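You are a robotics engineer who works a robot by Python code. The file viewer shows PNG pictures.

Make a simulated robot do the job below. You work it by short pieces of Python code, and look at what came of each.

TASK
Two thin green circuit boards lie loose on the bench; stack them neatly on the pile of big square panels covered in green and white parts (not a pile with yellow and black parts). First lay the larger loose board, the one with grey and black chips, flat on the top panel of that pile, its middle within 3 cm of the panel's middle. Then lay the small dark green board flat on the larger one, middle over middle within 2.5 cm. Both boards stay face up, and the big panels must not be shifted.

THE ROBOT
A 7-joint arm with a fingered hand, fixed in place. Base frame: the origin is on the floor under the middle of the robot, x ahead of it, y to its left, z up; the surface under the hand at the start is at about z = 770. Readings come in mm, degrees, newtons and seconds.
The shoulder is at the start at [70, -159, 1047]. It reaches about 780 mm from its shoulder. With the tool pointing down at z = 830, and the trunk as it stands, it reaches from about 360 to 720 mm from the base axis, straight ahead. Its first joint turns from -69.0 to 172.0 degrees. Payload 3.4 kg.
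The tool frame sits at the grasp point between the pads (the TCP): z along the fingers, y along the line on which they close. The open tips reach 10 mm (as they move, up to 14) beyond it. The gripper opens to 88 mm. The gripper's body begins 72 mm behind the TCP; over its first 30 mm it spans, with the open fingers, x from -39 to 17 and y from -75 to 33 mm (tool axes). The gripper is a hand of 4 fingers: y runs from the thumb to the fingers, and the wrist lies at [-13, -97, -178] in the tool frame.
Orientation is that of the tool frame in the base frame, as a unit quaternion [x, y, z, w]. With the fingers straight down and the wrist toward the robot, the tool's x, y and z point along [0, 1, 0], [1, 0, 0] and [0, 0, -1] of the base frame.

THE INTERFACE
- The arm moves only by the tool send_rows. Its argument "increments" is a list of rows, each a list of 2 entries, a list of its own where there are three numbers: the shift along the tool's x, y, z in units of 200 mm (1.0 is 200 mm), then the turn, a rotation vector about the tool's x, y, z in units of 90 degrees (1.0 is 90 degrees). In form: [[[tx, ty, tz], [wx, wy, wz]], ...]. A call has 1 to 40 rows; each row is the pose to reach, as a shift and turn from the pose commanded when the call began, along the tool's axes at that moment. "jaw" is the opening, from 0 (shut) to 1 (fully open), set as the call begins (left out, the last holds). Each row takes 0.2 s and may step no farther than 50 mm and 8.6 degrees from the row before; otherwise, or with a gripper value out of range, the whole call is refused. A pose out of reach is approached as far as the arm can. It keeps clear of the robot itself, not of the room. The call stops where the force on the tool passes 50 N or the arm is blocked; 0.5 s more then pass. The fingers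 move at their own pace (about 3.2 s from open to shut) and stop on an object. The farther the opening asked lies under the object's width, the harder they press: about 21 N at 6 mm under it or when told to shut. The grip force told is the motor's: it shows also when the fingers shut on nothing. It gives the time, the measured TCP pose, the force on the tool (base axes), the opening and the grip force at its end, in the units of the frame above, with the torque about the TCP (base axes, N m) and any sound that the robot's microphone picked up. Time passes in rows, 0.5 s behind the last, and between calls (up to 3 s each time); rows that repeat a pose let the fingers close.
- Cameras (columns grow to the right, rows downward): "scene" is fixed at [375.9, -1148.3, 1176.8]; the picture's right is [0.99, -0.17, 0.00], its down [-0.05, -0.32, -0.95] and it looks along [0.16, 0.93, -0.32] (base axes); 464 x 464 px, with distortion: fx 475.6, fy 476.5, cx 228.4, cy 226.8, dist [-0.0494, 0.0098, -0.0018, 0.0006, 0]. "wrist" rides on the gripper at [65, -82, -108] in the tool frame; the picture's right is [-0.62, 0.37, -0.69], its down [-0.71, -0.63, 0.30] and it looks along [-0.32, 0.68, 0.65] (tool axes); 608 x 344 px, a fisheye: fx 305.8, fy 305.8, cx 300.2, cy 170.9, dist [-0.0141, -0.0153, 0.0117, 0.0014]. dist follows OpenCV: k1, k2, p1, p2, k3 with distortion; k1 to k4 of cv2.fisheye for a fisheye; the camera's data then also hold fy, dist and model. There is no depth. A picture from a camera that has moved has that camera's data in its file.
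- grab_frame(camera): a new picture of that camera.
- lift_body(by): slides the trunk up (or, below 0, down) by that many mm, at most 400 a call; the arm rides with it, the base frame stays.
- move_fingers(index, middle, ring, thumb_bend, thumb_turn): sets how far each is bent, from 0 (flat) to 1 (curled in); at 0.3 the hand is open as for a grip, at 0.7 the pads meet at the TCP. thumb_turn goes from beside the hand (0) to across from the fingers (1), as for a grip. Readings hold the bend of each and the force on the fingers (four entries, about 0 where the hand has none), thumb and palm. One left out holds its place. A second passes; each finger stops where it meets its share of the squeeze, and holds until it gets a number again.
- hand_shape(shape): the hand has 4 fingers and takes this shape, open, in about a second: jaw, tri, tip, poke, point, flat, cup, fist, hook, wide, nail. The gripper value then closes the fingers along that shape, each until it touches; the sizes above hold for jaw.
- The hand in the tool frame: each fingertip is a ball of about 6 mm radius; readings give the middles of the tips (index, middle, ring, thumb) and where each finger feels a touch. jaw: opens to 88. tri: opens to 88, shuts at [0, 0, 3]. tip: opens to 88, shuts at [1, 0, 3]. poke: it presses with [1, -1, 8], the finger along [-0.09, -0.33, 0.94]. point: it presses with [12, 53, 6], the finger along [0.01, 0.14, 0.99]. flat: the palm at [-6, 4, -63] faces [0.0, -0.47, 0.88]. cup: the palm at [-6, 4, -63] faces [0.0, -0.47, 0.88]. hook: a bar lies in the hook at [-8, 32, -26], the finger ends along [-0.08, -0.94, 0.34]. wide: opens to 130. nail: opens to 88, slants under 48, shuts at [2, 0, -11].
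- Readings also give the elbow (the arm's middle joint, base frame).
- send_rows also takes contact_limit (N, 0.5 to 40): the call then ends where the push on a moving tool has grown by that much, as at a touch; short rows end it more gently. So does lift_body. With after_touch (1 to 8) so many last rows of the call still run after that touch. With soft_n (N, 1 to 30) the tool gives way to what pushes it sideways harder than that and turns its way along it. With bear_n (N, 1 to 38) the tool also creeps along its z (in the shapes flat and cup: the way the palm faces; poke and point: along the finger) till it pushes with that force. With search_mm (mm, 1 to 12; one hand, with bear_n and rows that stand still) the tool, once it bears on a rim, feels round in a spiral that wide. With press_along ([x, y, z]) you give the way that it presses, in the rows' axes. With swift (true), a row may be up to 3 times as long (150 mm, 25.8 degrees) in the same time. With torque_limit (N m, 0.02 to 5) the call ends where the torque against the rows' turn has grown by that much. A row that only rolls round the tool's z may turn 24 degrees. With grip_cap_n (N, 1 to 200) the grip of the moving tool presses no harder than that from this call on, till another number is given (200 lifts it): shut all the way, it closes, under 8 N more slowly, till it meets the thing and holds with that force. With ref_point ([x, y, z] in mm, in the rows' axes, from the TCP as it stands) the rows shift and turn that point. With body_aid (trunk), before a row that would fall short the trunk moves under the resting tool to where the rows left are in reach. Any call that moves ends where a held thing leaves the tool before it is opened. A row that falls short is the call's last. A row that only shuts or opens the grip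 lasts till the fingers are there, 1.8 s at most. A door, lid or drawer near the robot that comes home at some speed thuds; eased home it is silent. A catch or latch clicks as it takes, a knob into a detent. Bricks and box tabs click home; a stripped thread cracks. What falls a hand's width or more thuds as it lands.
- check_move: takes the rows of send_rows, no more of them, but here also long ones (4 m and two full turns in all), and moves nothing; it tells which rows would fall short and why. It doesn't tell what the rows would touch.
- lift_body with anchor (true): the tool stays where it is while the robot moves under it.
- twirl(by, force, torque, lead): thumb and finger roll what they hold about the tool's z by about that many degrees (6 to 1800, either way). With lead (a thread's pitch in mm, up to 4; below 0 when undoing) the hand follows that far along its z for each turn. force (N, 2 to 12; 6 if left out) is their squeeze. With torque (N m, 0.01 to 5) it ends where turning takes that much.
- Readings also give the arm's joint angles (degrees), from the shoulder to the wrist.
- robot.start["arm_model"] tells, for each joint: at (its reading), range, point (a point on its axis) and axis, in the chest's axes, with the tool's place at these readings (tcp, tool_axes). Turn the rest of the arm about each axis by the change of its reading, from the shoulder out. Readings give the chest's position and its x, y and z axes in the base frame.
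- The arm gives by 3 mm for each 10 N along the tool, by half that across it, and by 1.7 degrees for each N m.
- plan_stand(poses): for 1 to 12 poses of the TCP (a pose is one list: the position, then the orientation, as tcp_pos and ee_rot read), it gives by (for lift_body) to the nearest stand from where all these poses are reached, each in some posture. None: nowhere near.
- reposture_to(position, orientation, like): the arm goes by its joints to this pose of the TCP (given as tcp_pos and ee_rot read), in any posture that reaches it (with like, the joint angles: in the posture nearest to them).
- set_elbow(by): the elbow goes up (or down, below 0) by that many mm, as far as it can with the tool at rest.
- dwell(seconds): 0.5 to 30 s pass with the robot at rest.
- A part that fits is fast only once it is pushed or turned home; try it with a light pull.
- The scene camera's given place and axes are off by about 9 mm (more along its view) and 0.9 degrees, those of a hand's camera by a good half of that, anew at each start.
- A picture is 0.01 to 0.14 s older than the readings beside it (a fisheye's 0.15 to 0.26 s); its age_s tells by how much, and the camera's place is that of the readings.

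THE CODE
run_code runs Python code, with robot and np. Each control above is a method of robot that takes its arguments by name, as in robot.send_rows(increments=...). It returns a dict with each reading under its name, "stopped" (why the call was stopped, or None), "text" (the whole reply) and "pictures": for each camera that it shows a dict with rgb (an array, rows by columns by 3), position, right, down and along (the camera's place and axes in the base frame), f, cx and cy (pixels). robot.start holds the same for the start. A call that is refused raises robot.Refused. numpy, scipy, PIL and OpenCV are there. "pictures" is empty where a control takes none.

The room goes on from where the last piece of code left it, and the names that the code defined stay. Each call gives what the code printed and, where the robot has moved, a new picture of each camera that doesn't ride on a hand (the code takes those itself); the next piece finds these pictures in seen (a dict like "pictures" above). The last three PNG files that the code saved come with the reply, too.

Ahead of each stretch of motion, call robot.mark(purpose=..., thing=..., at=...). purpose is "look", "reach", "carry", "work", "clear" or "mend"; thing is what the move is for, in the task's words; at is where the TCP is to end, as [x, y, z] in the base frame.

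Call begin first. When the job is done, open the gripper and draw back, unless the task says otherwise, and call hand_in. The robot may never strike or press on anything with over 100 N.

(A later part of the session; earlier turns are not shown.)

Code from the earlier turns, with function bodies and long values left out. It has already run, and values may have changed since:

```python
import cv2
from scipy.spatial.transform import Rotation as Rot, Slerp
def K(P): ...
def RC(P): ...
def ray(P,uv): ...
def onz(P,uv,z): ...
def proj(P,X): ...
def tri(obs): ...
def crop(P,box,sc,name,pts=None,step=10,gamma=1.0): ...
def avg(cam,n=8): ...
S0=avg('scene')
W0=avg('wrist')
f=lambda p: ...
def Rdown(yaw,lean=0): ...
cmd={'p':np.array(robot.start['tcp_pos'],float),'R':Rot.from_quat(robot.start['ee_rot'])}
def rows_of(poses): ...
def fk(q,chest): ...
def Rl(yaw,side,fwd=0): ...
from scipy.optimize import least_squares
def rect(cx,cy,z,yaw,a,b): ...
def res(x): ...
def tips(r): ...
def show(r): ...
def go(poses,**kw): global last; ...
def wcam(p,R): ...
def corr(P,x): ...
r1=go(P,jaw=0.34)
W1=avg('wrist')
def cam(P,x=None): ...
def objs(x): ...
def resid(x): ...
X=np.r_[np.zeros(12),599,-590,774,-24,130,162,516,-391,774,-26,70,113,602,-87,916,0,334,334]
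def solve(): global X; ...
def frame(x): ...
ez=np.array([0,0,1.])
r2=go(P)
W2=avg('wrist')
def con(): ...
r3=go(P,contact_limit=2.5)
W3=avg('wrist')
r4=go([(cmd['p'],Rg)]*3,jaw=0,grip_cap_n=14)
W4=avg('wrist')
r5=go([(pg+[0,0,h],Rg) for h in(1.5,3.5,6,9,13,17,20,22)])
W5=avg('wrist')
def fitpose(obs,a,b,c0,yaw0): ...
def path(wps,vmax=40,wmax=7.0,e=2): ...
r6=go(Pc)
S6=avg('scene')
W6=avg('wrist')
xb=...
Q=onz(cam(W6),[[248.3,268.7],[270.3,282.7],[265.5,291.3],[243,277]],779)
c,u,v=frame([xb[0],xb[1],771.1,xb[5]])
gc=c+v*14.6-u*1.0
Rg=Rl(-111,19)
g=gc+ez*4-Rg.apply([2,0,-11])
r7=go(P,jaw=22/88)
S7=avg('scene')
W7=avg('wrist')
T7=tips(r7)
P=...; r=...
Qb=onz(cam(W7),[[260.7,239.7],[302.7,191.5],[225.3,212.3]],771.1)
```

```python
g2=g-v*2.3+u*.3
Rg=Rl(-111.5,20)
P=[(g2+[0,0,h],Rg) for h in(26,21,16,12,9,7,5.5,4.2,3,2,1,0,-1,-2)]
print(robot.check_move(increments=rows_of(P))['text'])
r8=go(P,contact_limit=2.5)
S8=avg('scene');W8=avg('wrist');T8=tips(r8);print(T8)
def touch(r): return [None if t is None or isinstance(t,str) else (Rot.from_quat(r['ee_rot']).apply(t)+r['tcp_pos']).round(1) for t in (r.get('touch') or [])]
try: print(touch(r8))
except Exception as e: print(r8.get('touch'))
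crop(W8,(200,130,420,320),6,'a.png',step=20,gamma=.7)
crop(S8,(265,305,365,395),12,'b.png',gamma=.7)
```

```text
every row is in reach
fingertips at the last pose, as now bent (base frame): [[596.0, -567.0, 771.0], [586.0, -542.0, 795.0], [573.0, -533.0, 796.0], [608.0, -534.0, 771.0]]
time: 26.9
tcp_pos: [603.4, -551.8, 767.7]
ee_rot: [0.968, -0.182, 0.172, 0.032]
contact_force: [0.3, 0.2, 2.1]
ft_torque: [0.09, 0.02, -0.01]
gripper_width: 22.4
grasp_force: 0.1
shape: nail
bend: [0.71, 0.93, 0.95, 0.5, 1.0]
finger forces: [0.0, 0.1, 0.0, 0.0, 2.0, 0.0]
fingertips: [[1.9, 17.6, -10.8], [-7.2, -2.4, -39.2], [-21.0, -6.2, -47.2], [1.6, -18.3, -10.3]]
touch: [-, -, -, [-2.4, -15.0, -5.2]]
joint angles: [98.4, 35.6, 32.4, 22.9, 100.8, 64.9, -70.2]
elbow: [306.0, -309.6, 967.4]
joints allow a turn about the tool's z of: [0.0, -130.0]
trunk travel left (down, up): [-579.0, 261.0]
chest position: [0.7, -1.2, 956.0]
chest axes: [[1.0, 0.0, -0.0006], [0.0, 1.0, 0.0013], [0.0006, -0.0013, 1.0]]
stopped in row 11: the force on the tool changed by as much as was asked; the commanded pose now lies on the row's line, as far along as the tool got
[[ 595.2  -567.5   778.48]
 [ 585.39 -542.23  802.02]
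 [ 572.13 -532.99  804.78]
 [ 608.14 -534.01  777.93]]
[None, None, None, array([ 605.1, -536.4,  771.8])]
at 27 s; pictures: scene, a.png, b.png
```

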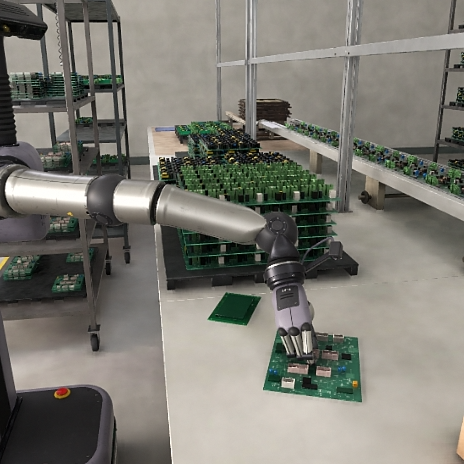

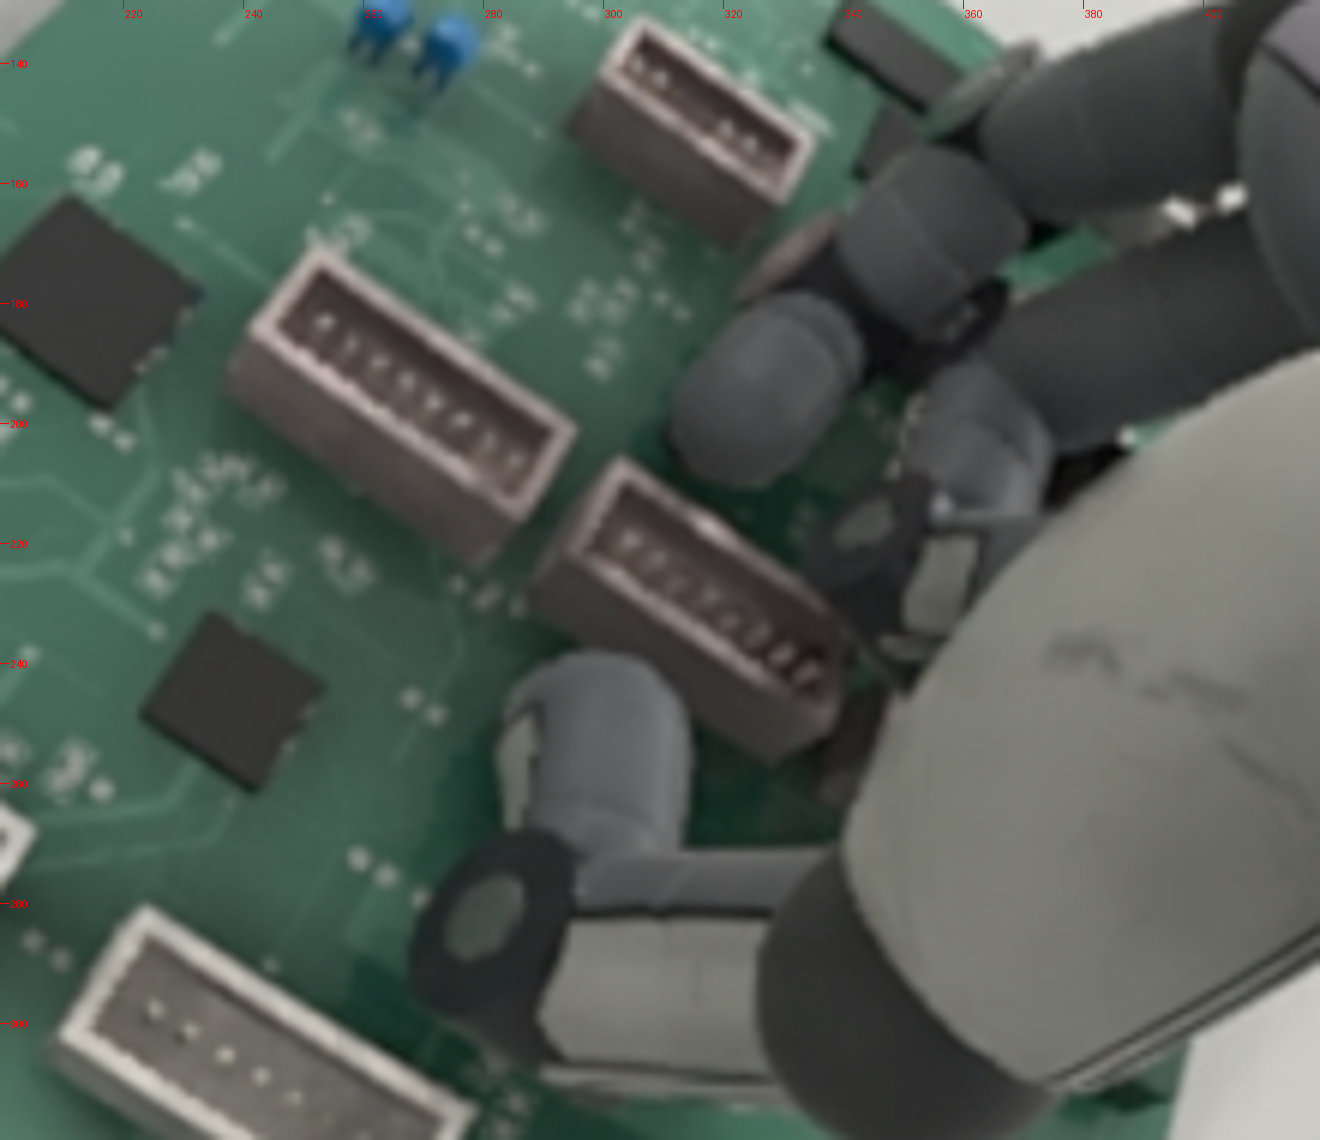

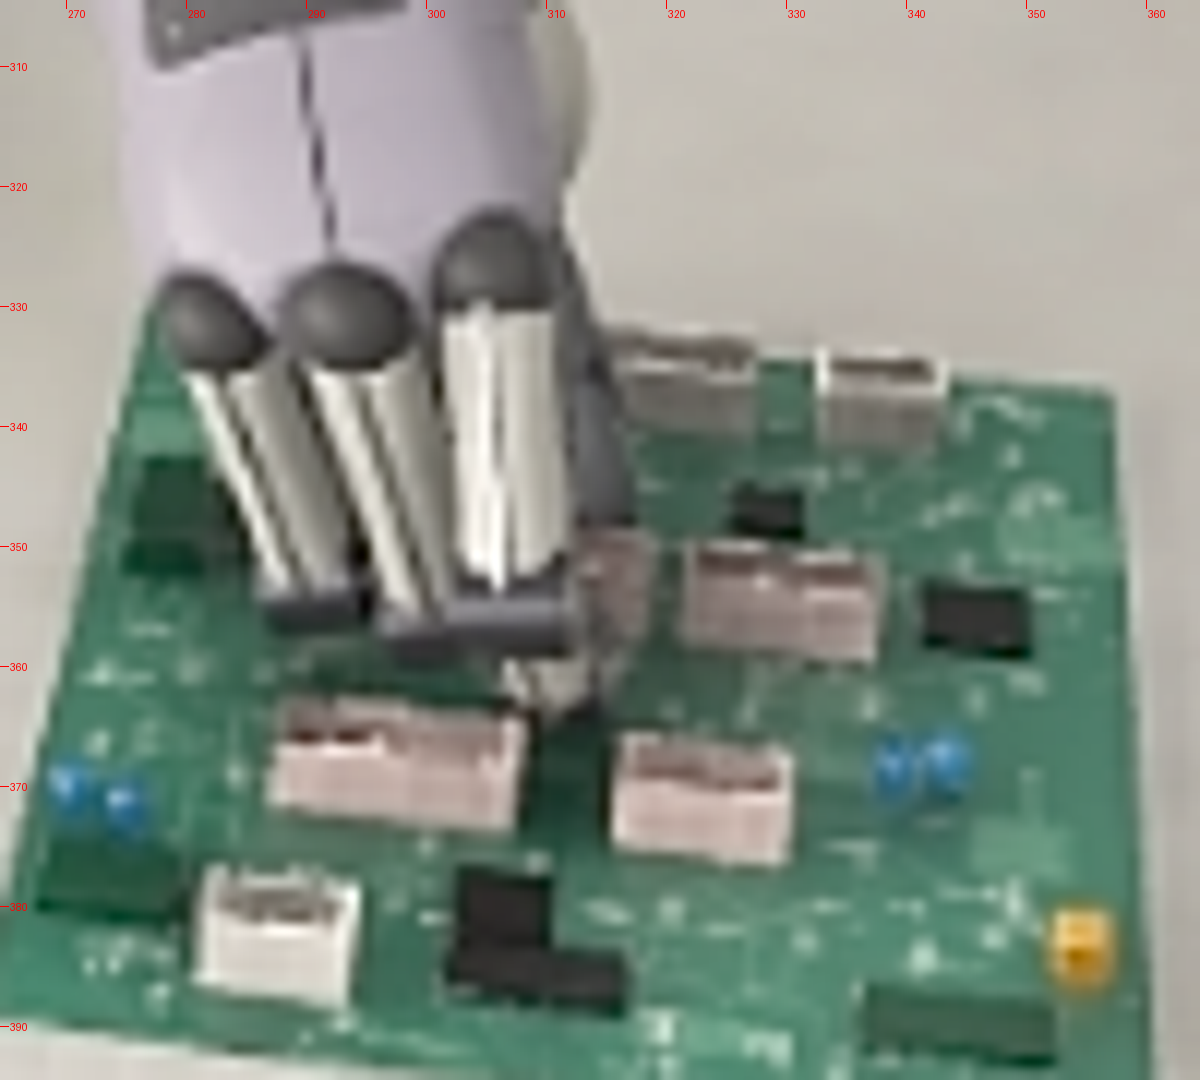

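```python
cmd['R']=Rg
dn=Rg.inv().apply([0,0,-1]).tolist()
r=go([(cmd['p'],Rg)]*2,bear_n=4,press_along=dn);print(touch(r))
r9=go([(cmd['p'],Rg)]*6,jaw=0,grip_cap_n=8,bear_n=4,press_along=dn)
cmd['p']=np.array(r9['tcp_pos'],float)
S9=avg('scene');W9=avg('wrist');T9=tips(r9);print(T9,touch(r9))
crop(W9,(200,130,420,320),6,'a.png',step=20,gamma=.7)
crop(S9,(265,305,365,395),12,'b.png',gamma=.7)
```

```text
time: 27.8
tcp_pos: [603.1, -551.7, 767.6]
ee_rot: [0.968, -0.182, 0.173, 0.032]
contact_force: [-0.3, 0.7, 4.9]
mean force: [-0.18, 0.78, 2.59]
ft_torque: [0.08, -0.04, -0.01]
gripper_width: 22.3
grasp_force: 0.0
shape: nail
bend: [0.71, 0.93, 0.95, 0.5, 1.0]
finger forces: [0.0, 0.0, 0.0, 0.0, 3.7, 0.0]
fingertips: [[1.9, 17.6, -10.8], [-7.2, -2.4, -39.2], [-21.0, -6.2, -47.2], [1.6, -18.3, -10.3]]
touch: [-, -, -, [-1.4, -13.3, -4.7]]
joint angles: [98.6, 35.8, 32.2, 23.4, 100.6, 64.7, -69.8]
elbow: [305.6, -310.8, 966.8]
joints allow a turn about the tool's z of: [0.0, -130.0]
trunk travel left (down, up): [-579.0, 261.0]
chest position: [0.8, -0.1, 956.2]
chest axes: [[1.0, 0.0, -0.0005], [0.0, 1.0, 0.0011], [0.0005, -0.0011, 1.0]]
[None, None, None, array([ 605.2, -538.2,  771.5])]
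time: 30.2
tcp_pos: [602.8, -554.0, 767.5]
ee_rot: [0.967, -0.182, 0.172, 0.033]
contact_force: [0.4, -0.3, 3.2]
mean force: [-0.14, -1.44, 4.09]
ft_torque: [0.0, 0.0, 0.03]
gripper_width: 6.5
grasp_force: 7.8
shape: nail
bend: [0.75, 1.0, 1.0, 0.5, 1.0]
finger forces: [8.8, 0.0, 0.1, 0.0, 7.9, 0.0]
fingertips: [[2.7, 7.1, -11.5], [-6.7, -2.5, -47.7], [-21.4, -5.0, -54.5], [2.0, -12.1, -11.8]]
touch: [[-0.1, 4.3, -6.7], -, -, [1.5, -7.6, -9.2]]
joint angles: [98.3, 35.7, 32.3, 23.0, 100.6, 64.7, -70.0]
elbow: [307.1, -312.1, 966.3]
joints allow a turn about the tool's z of: [0.0, -130.0]
trunk travel left (down, up): [-579.0, 261.0]
chest position: [0.7, -0.3, 956.2]
chest axes: [[1.0, 0.0, -0.0004], [0.0, 1.0, 0.0014], [0.0004, -0.0014, 1.0]]
[[ 598.89 -560.08  779.23]
 [ 582.54 -543.35  809.96]
 [ 568.41 -535.15  811.26]
 [ 605.16 -541.92  779.25]] [array([ 599. , -557.1,  773.8]), None, None, array([ 603.9, -546.3,  776.6])]
at 30 s; pictures: scene, a.png, b.png
```

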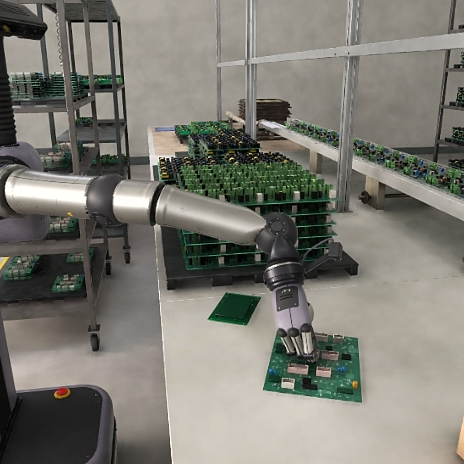

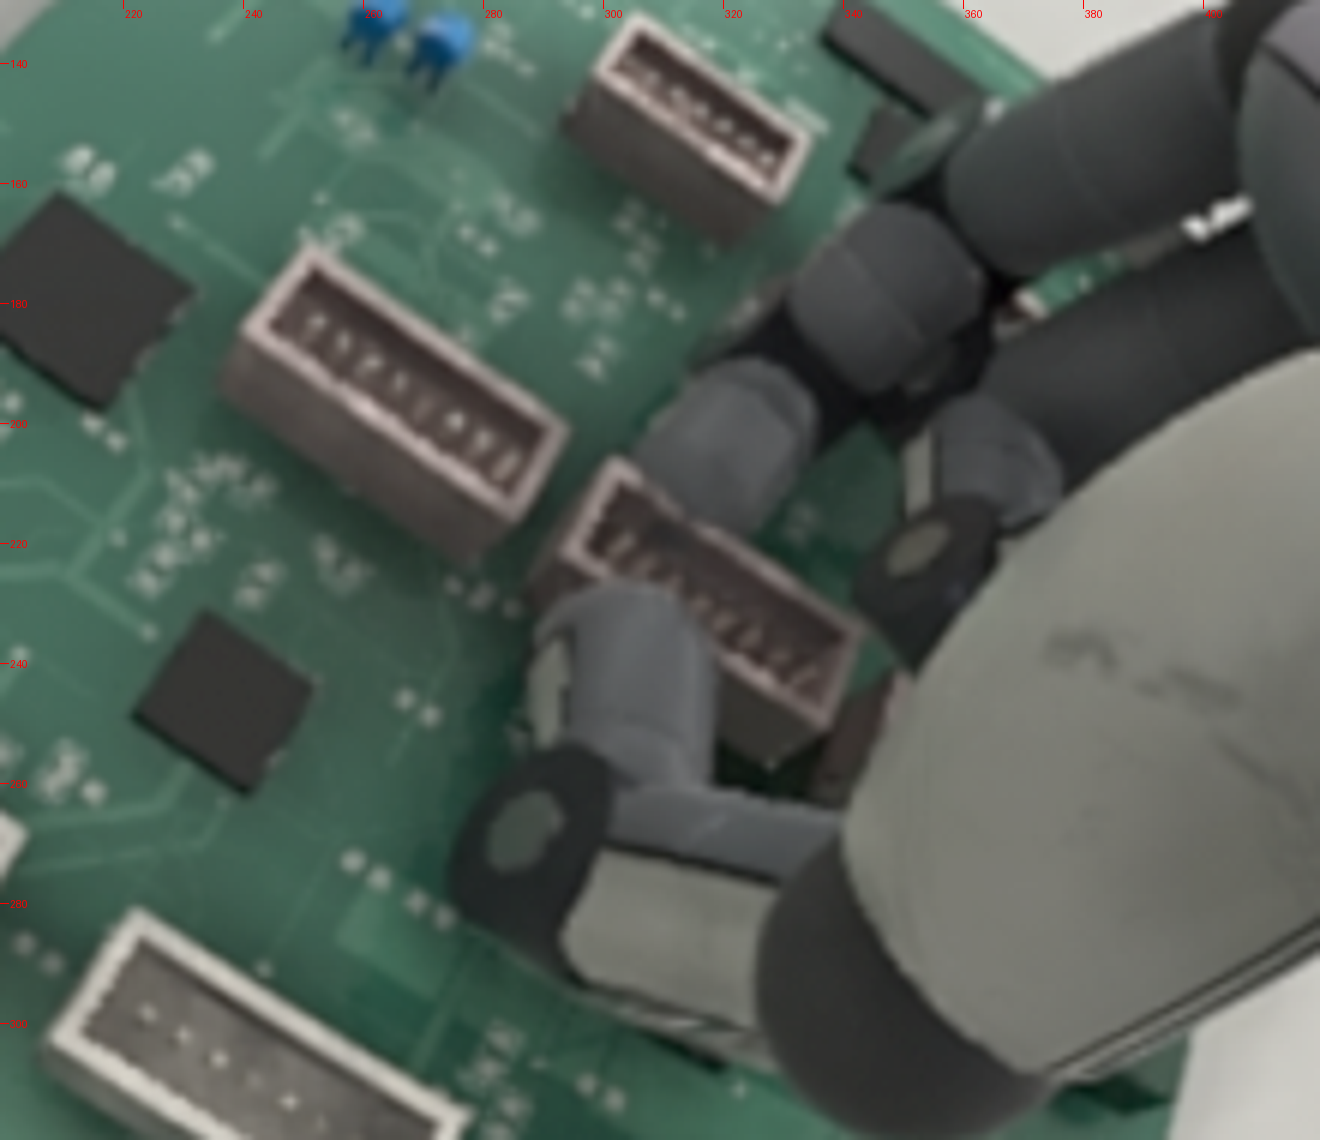

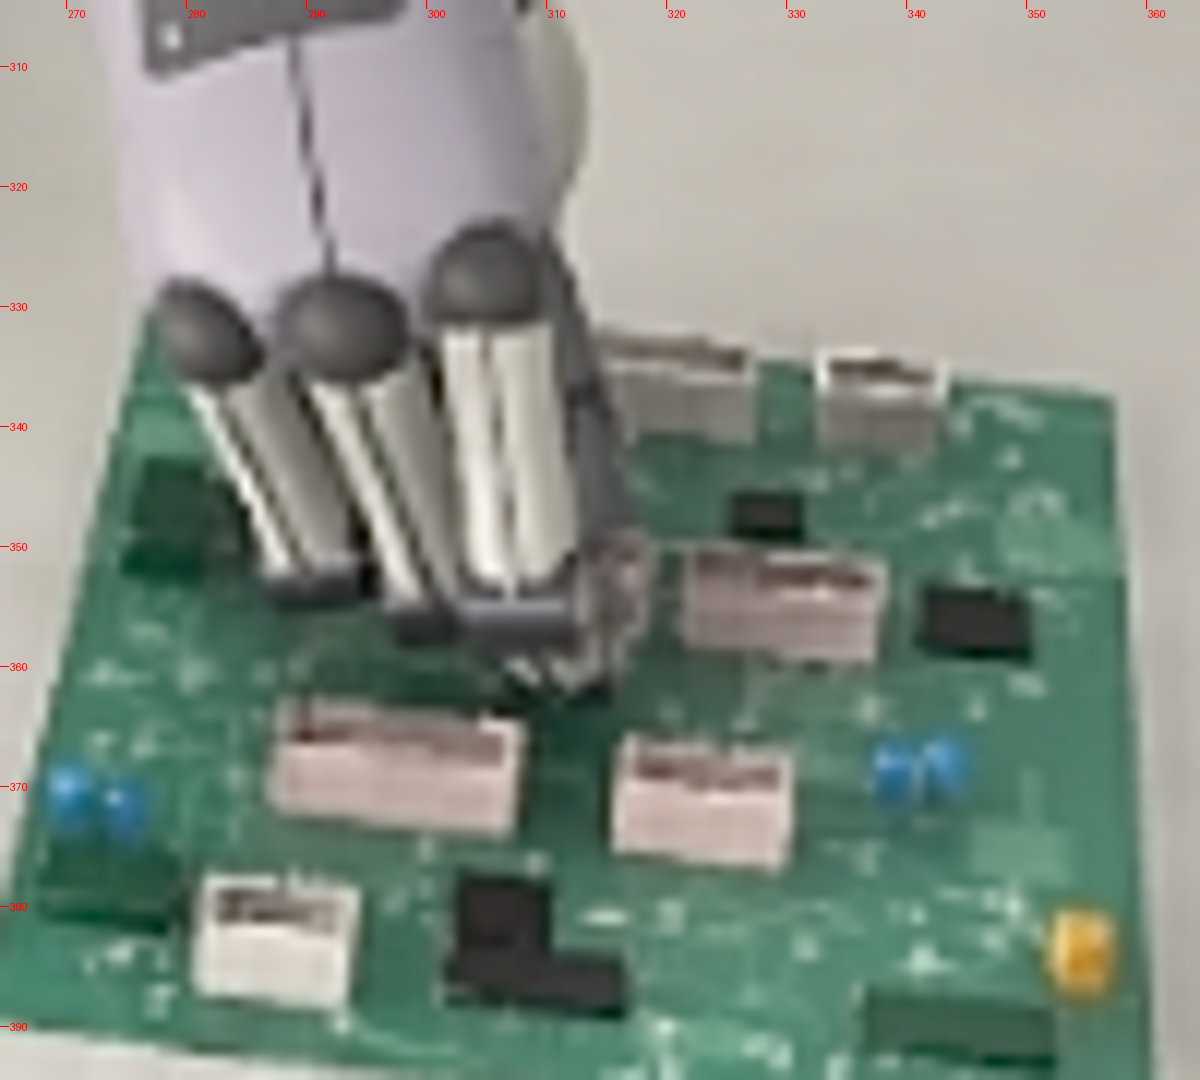

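```python
robot.mark(purpose='carry',thing='larger loose board',at=[602,-67,950])
pg=cmd['p'].copy()
r10=go([(pg+[0,0,h],Rg) for h in(1,2.5,4.5,7,10,13,15,16)]);print(touch(r10))
S10=avg('scene');W10=avg('wrist')
crop(W10,(200,130,420,320),6,'a.png',step=20,gamma=.7)
crop(S10,(245,290,385,425),9,'b.png')
```

```text
time: 32.3
tcp_pos: [604.9, -551.9, 780.5]
ee_rot: [0.968, -0.182, 0.172, 0.032]
contact_force: [0.5, -0.6, 0.1]
ft_torque: [0.03, -0.01, 0.0]
gripper_width: 5.2
grasp_force: 8.0
shape: nail
bend: [0.75, 1.0, 1.0, 0.5, 1.0]
finger forces: [7.2, 0.0, 0.1, 0.0, 7.6, 0.1]
fingertips: [[3.0, 6.9, -10.0], [-7.7, -2.1, -49.4], [-20.8, -3.7, -54.9], [2.0, -12.1, -11.8]]
touch: [[0.9, 2.8, -7.9], -, -, [-0.5, -7.7, -9.0]]
joint angles: [99.8, 35.5, 32.5, 22.7, 100.5, 66.1, -71.2]
elbow: [305.0, -307.5, 973.3]
joints allow a turn about the tool's z of: [0.0, -80.0]
trunk travel left (down, up): [-579.0, 261.0]
chest position: [1.1, -1.9, 957.0]
chest axes: [[1.0, 0.0, -0.0011], [0.0, 1.0, 0.0018], [0.0011, -0.0018, 1.0]]
[array([ 602.1, -553.8,  788.2]), None, None, array([ 604.4, -543.4,  788.8])]
at 32 s; pictures: scene, a.png, b.png
```

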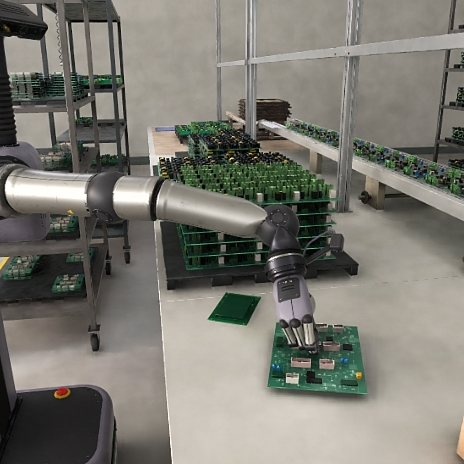

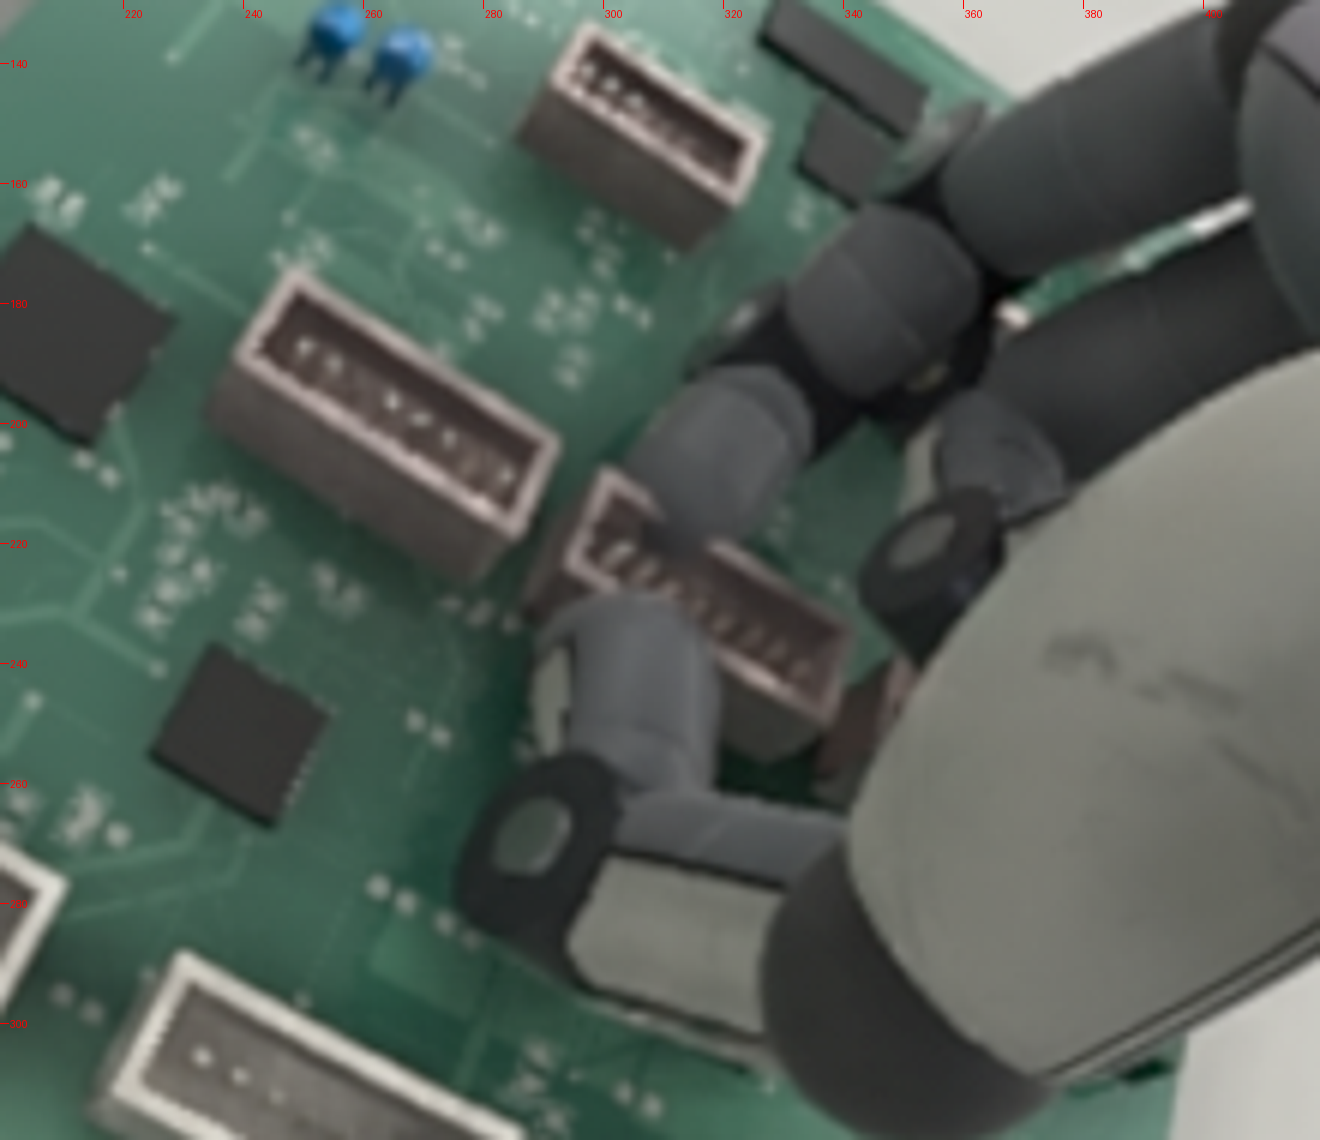

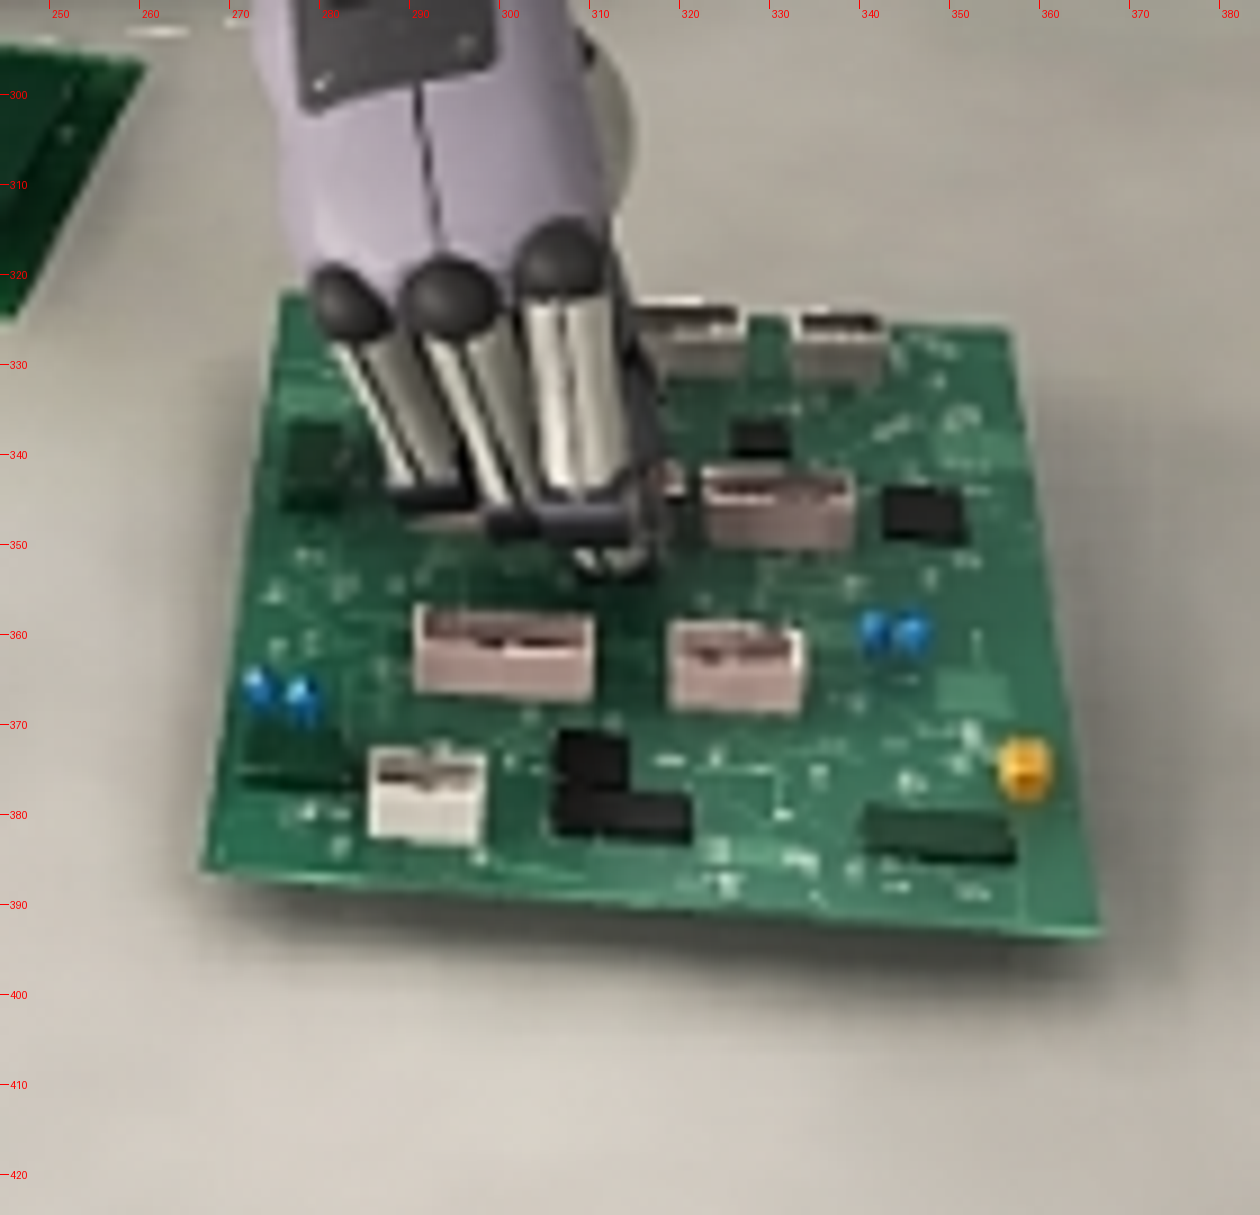

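```python
def flow(A,B,pts):
    a=cv2.cvtColor(A['rgb'],cv2.COLOR_RGB2GRAY);b=cv2.cvtColor(B['rgb'],cv2.COLOR_RGB2GRAY)
    p=np.array(pts,np.float32).reshape(-1,1,2);q,st,_=cv2.calcOpticalFlowPyrLK(a,b,p,None,winSize=(15,15));return (q-p).reshape(-1,2)
r11=robot.dwell(seconds=2.5);print(r11['text']);print(touch(r11))
S11=avg('scene');W11=avg('wrist')
FP=[[292,203],[248,174],[326,151],[240,252],[230,289],[337,248],[328,192],[290,268]]
print(flow(W10,W11,FP))
xh=fitpose([(S10,0,[275.7,321.7]),(S10,1,[356.8,325.8]),(S10,2,[367.2,393.3]),(S10,3,[266.7,386.3])],130.5,161.6,[597,-562,783],-20)
crop(W11,(200,130,420,320),6,'a.png',step=20,gamma=.7)
```

```text
time: 34.8
tcp_pos: [604.9, -552.0, 780.5]
ee_rot: [0.968, -0.182, 0.172, 0.032]
contact_force: [-0.6, 0.8, -0.5]
mean force: [-0.19, -0.11, -0.77]
ft_torque: [-0.02, -0.02, 0.02]
gripper_width: 5.1
grasp_force: 7.8
shape: nail
bend: [0.75, 1.0, 1.0, 0.5, 1.0]
finger forces: [7.2, 0.0, 0.0, 0.0, 7.7, 0.1]
fingertips: [[3.0, 6.9, -10.0], [-7.7, -2.1, -49.4], [-20.8, -3.7, -54.9], [2.0, -12.1, -11.8]]
touch: [[0.8, 3.1, -7.8], -, -, [0.2, -8.7, -8.6]]
joint angles: [99.8, 35.5, 32.5, 22.7, 100.5, 66.1, -71.2]
elbow: [305.0, -307.5, 973.3]
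trunk travel left (down, up): [-579.0, 261.0]
chest position: [1.1, -1.9, 957.0]
chest axes: [[1.0, 0.0, -0.0011], [0.0, 1.0, 0.0018], [0.0011, -0.0018, 1.0]]
[array([ 602. , -554.2,  788.1]), None, None, array([ 605.5, -542.9,  788.6])]
[[ 0.36 -0.56]
 [ 0.8  -0.81]
 [ 1.37  0.8 ]
 [-0.15 -1.45]
 [-1.96 -2.52]
 [-0.09  0.27]
 [ 0.28  0.12]
 [-0.3  -0.37]]
[ 599.38 -567.4   785.62    2.67   -1.37  -19.28] [-0.1  0.   0.1 -0.  -0.1  0.   0.1 -0. ]
at 35 s; pictures: scene, a.png
```

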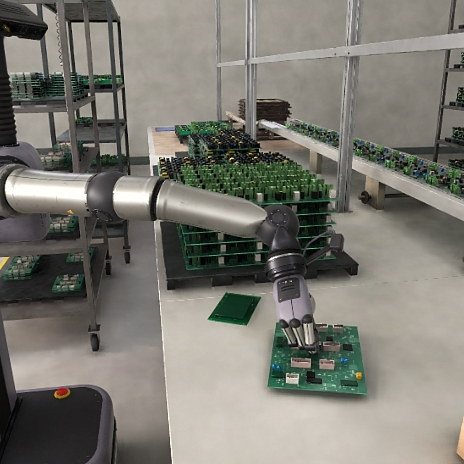

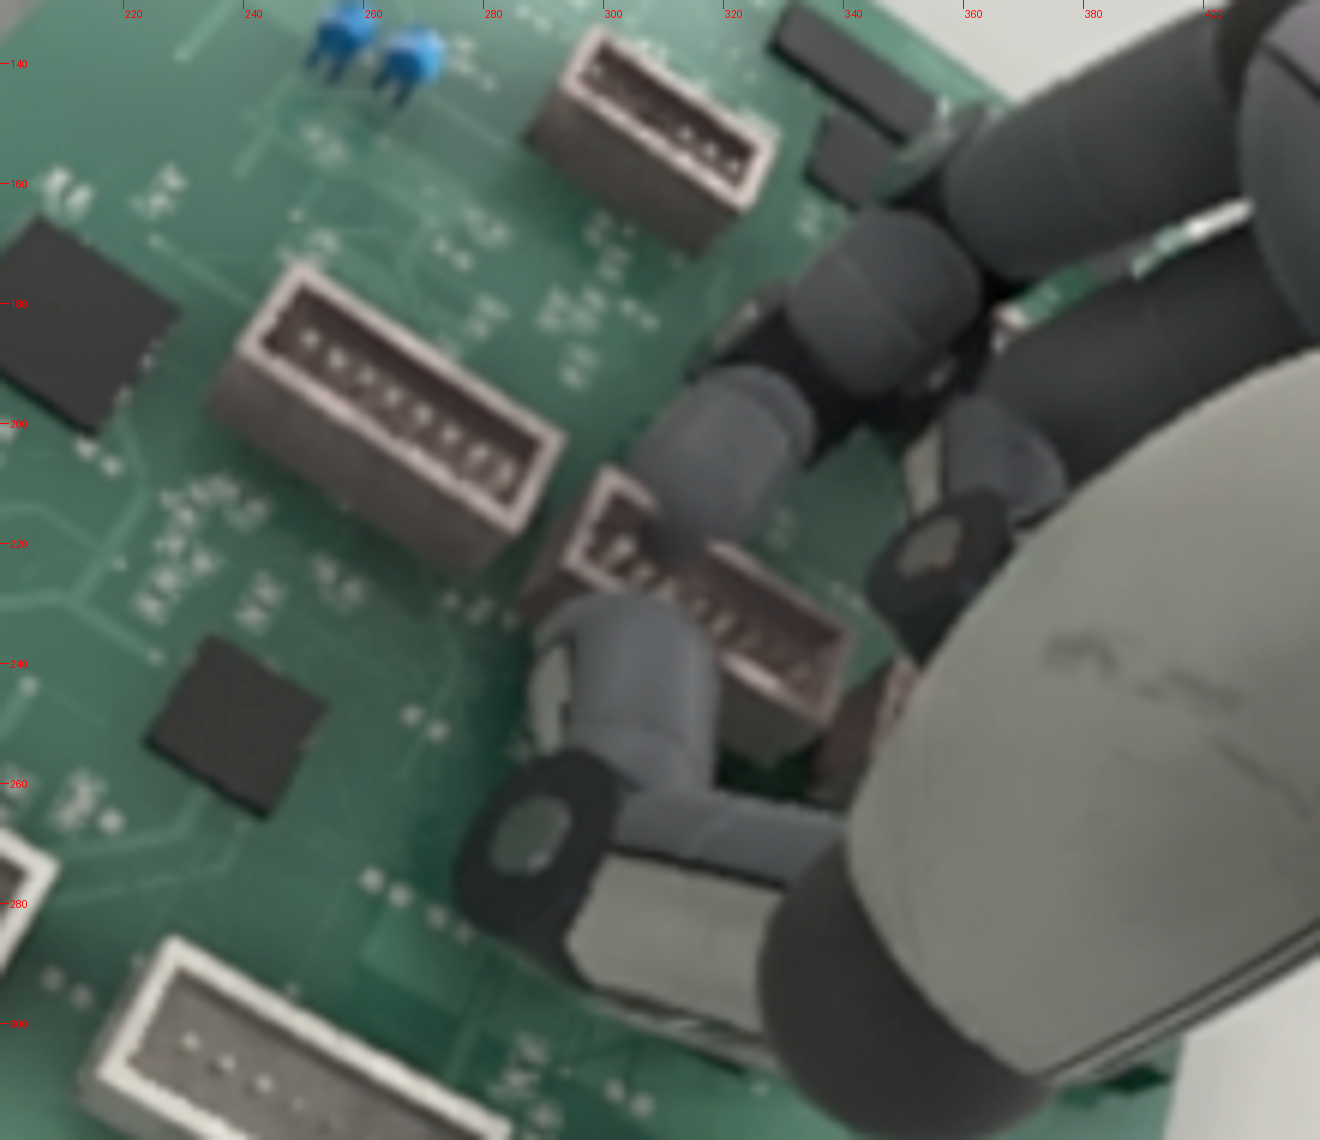

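```python
Rp=Rl(-111.5+19.8,20)
off=(Rp*Rg.inv()).apply(xh[:3]-np.array([604,-552.5,782]));print(off)
pl=np.array([X[24]-off[0],X[25]-off[1],972]);print(pl)
Pa=path([([598,-530,830],Rl(-110,20)),([594,-495,935],Rl(-106,20)),([594,-440,980],Rl(-103,20))],vmax=8.5,e=4)
print(len(Pa),robot.check_move(increments=rows_of(Pa[::2]+[([597,-300,982],Rl(-98,20)),([598,-180,982],Rp),(pl,Rp),(pl-[0,0,30],Rp)]))['text'])
r12=go(Pa);print(touch(r12))
S12=avg('scene');W12=avg('wrist')
print(flow(W11,W12,FP))
crop(W12,(200,130,420,320),6,'a.png',step=20,gamma=.7)
```

```text
[  0.7  -15.59   3.62]
[600.61 -63.03 972.  ]
32 every row is in reach
fingertips at the last pose, as now bent (base frame): [[601.0, -68.0, 949.0], [578.0, -58.0, 982.0], [563.0, -56.0, 983.0], [600.0, -49.0, 950.0]]
time: 41.6
tcp_pos: [594.7, -439.0, 977.1]
ee_rot: [0.979, -0.113, 0.17, 0.019]
contact_force: [1.0, -0.2, -1.2]
ft_torque: [0.03, 0.02, 0.0]
gripper_width: 4.4
grasp_force: 7.6
shape: nail
bend: [0.74, 1.0, 1.0, 0.5, 1.0]
finger forces: [7.1, 0.0, 0.0, 0.0, 7.0, 0.0]
fingertips: [[3.0, 6.9, -10.0], [-7.7, -2.1, -49.4], [-20.8, -3.7, -54.9], [2.6, -11.1, -10.8]]
touch: [[2.3, 3.2, -8.7], -, -, [2.6, -6.7, -9.2]]
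joint angles: [135.6, 34.5, 30.7, 53.2, 94.4, 84.2, -68.8]
elbow: [255.3, -304.7, 1113.6]
joints allow a turn about the tool's z of: [20.0, -90.0]
trunk travel left (down, up): [-579.0, 261.0]
chest position: [1.0, -1.7, 957.0]
chest axes: [[1.0, 0.0, -0.0009], [0.0, 1.0, 0.0016], [0.0009, -0.0016, 1.0]]
[array([ 593.2, -442. ,  986.1]), None, None, array([ 595.6, -432.3,  986.6])]
[[  0.66  -3.07]
 [  3.7   -5.94]
 [  8.08   3.37]
 [ -7.52 -19.29]
 [-11.56 -13.49]
 [ -3.01   1.6 ]
 [ -0.46   0.16]
 [ -2.32  -2.71]]
at 42 s; pictures: scene, a.png
```

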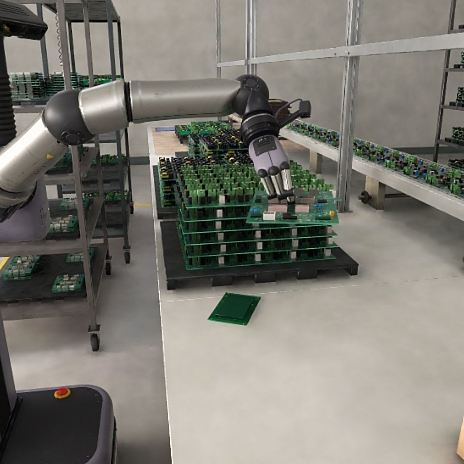

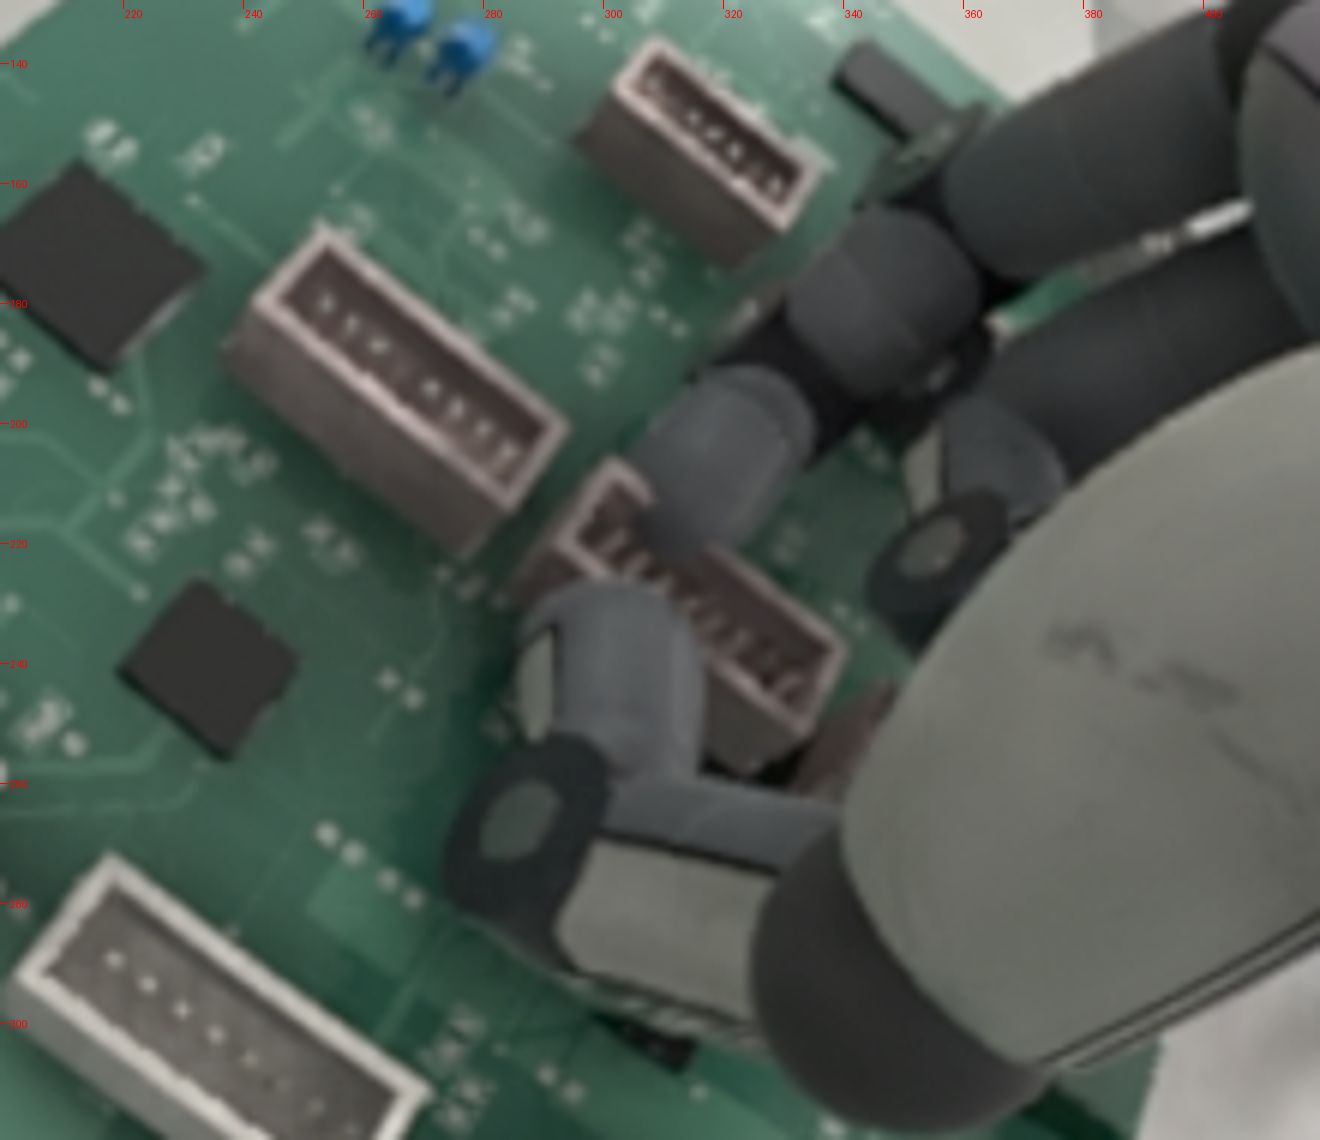

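```python
# model points from W8 (board flat on bench)
def px(a): return (np.array(a,float)/6-.5)+[200,130]
top8=px([[322,242],[248,325],[577,428],[519,517],[622,455],[566,538],[645,15],[816,142],[783,204],[600,72],[146,905],[57,1040]])
bot8=px([[226,385],[476,570],[528,588],[772,764],[566,128],[731,250]])
M=np.r_[onz(cam(W8),top8,779.4),onz(cam(W8),bot8,771.1)]
R8=Rot.from_quat(r8['ee_rot']);C8=cam(W8);o=M[4:6].mean(0)-u*7;o[2]=775;print(M-o)
data={9:[[314,243],[241,326],[570,428],[513,518],[615,455],[560,538],[641,13],[810,138],[777,202],[594,70],[137,907],[48,1040],[219,387],[470,570],[524,588],[770,767],[561,126],[726,248]],
11:[[302,259],[236,346],[566,436],[516,530],[608,466],[562,551],[599,27],[780,138],[748,210],[560,80],[172,936],[96,1075],[206,410],[460,578],[518,602],[765,767],[526,136],[697,257]],
12:[[331,224],[252,301],[569,424],[508,508],[611,455],[553,532],[658,37],[821,174],[783,230],[613,85],[110,854],[15,975],[222,358],[459,560],[507,586],[746,778],[572,140],[733,274]]}
for k,d in data.items():
    f=lambda x:(proj(C8,Rot.from_rotvec(np.radians(x[3]*u+x[4]*v+x[5]*ez)).apply(M-o)+o+x[0]*u+x[1]*v+x[2]*ez)-px(d)).ravel()
    r=least_squares(f,np.zeros(6));print(k,r.x,np.abs(r.fun).max())
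crop(S12,(235,160,350,235),11,'b.png',gamma=.8)
print(onz(cam(S0),[[331,184]],945),onz(cam(S0),[[331,184]],950))
```

```text
[[ 30.58 -17.81   4.4 ]
 [ 35.01  -8.38   4.4 ]
 [  8.3   -8.13   4.4 ]
 [ 12.48   0.99   4.4 ]
 [  4.37  -6.9    4.4 ]
 [  8.61   1.66   4.4 ]
 [  4.12 -55.05   4.4 ]
 [-14.24 -47.02   4.4 ]
 [-10.47 -37.94   4.4 ]
 [  8.32 -45.75   4.4 ]
 [ 35.1   35.86   4.4 ]
 [ 39.28  45.67   4.4 ]
 [ 34.27  -8.12  -3.9 ]
 [ 12.43   1.66  -3.9 ]
 [  8.01   2.02  -3.9 ]
 [-13.95  12.21  -3.9 ]
 [  7.82 -45.72  -3.9 ]
 [ -9.68 -38.02  -3.9 ]]
9 [ 0.43  0.36  0.12 -0.17  0.37  0.08] 0.5564936096060364
11 [ 0.28  0.41 -1.04  2.21 -1.08  3.07] 1.225875362755005
12 [ 0.92  0.35 -1.05  2.18 -1.79 -3.58] 0.762983134662079
[[ 762.31 -183.72  945.  ]] [[ 754.05 -204.02  950.  ]]
at 42 s; pictures: b.png
```

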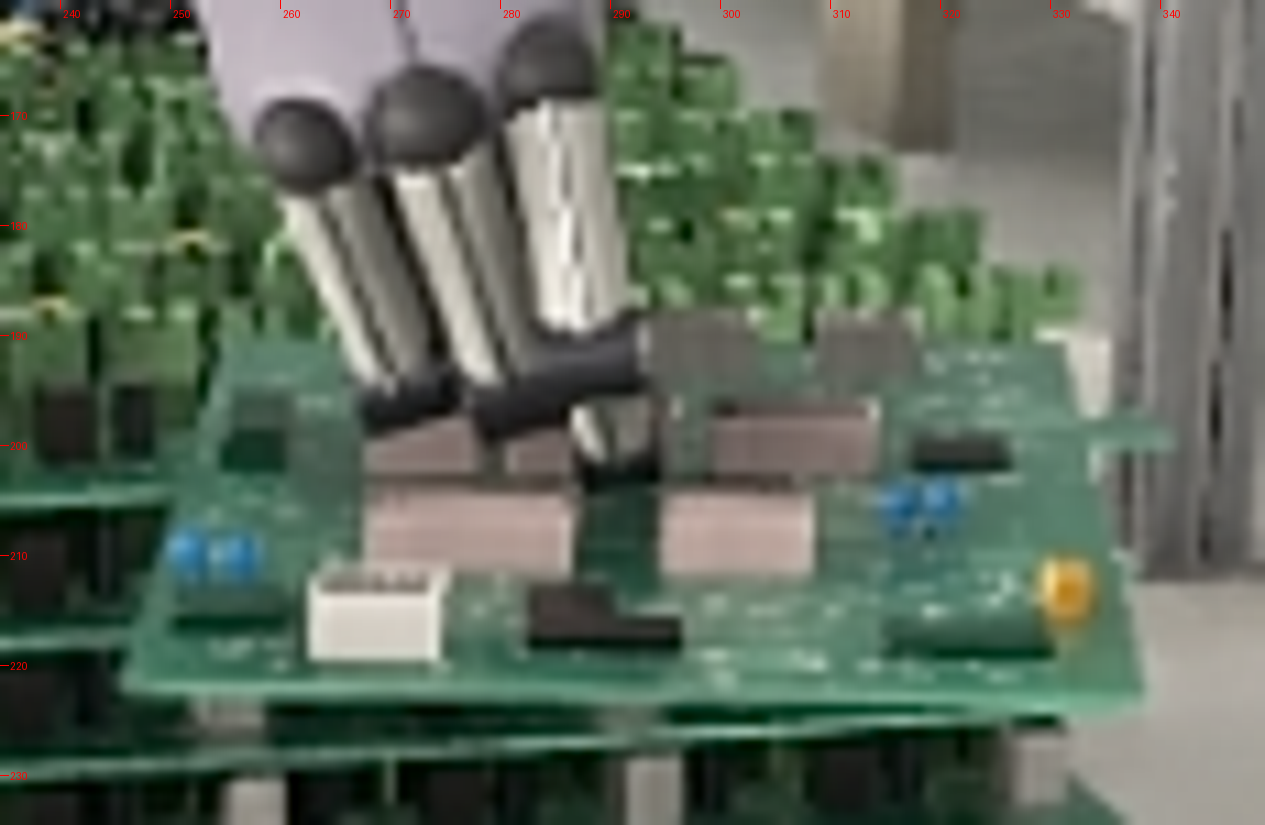

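```python
cmd['p']=np.array([594.3,-439.5,977.5])
Rp=Rl(-87,20);pl=np.array([600,-63,966.])
Pb=path([([597,-300,980],Rl(-99,20)),([599,-130,978],Rl(-89,20)),(pl,Rp)],vmax=12,e=4)
print(len(Pb),robot.check_move(increments=rows_of(Pb+[(pl-[0,0,25],Rp)]))['text'])
r13=go(Pb);print(touch(r13))
S13=avg('scene');W13=avg('wrist')
crop(W13,(0,0,608,344),2,'a.png',step=20,gamma=.7,pts=proj(cam(W13),objs(X)['pan']))
crop(S13,(165,110,355,230),7,'b.png',pts=proj(cam(S13),tips(r13)))
```

```text
36 every row is in reach
fingertips at the last pose, as now bent (base frame): [[601.0, -69.0, 950.0], [577.0, -61.0, 983.0], [562.0, -60.0, 984.0], [599.0, -51.0, 951.0]]
time: 49.3
tcp_pos: [601.7, -61.7, 966.0]
ee_rot: [0.984, 0.026, 0.174, -0.005]
contact_force: [-0.3, 0.2, -1.3]
ft_torque: [-0.02, 0.01, 0.01]
gripper_width: 4.3
grasp_force: 7.9
shape: nail
bend: [0.74, 1.0, 1.0, 0.5, 1.0]
finger forces: [7.4, 0.0, 0.0, 0.1, 8.0, 0.1]
fingertips: [[3.0, 6.9, -10.0], [-7.7, -2.1, -49.4], [-20.8, -3.7, -54.9], [1.3, -10.7, -10.4]]
touch: [[1.3, 3.3, -7.9], -, -, [-0.1, -7.4, -8.9]]
joint angles: [133.4, 1.2, 47.2, 61.7, 106.5, 93.7, -45.7]
elbow: [287.8, -145.5, 1135.4]
joints allow a turn about the tool's z of: [30.0, -120.0]
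trunk travel left (down, up): [-579.0, 261.0]
chest position: [-0.5, -0.3, 956.9]
chest axes: [[1.0, 0.0, -0.001], [0.0, 1.0, 0.0006], [0.001, -0.0006, 1.0]]
[array([600.4, -65.1, 973.9]), None, None, array([598.2, -54.5, 974.3])]
at 49 s; pictures: scene, a.png, b.png
```

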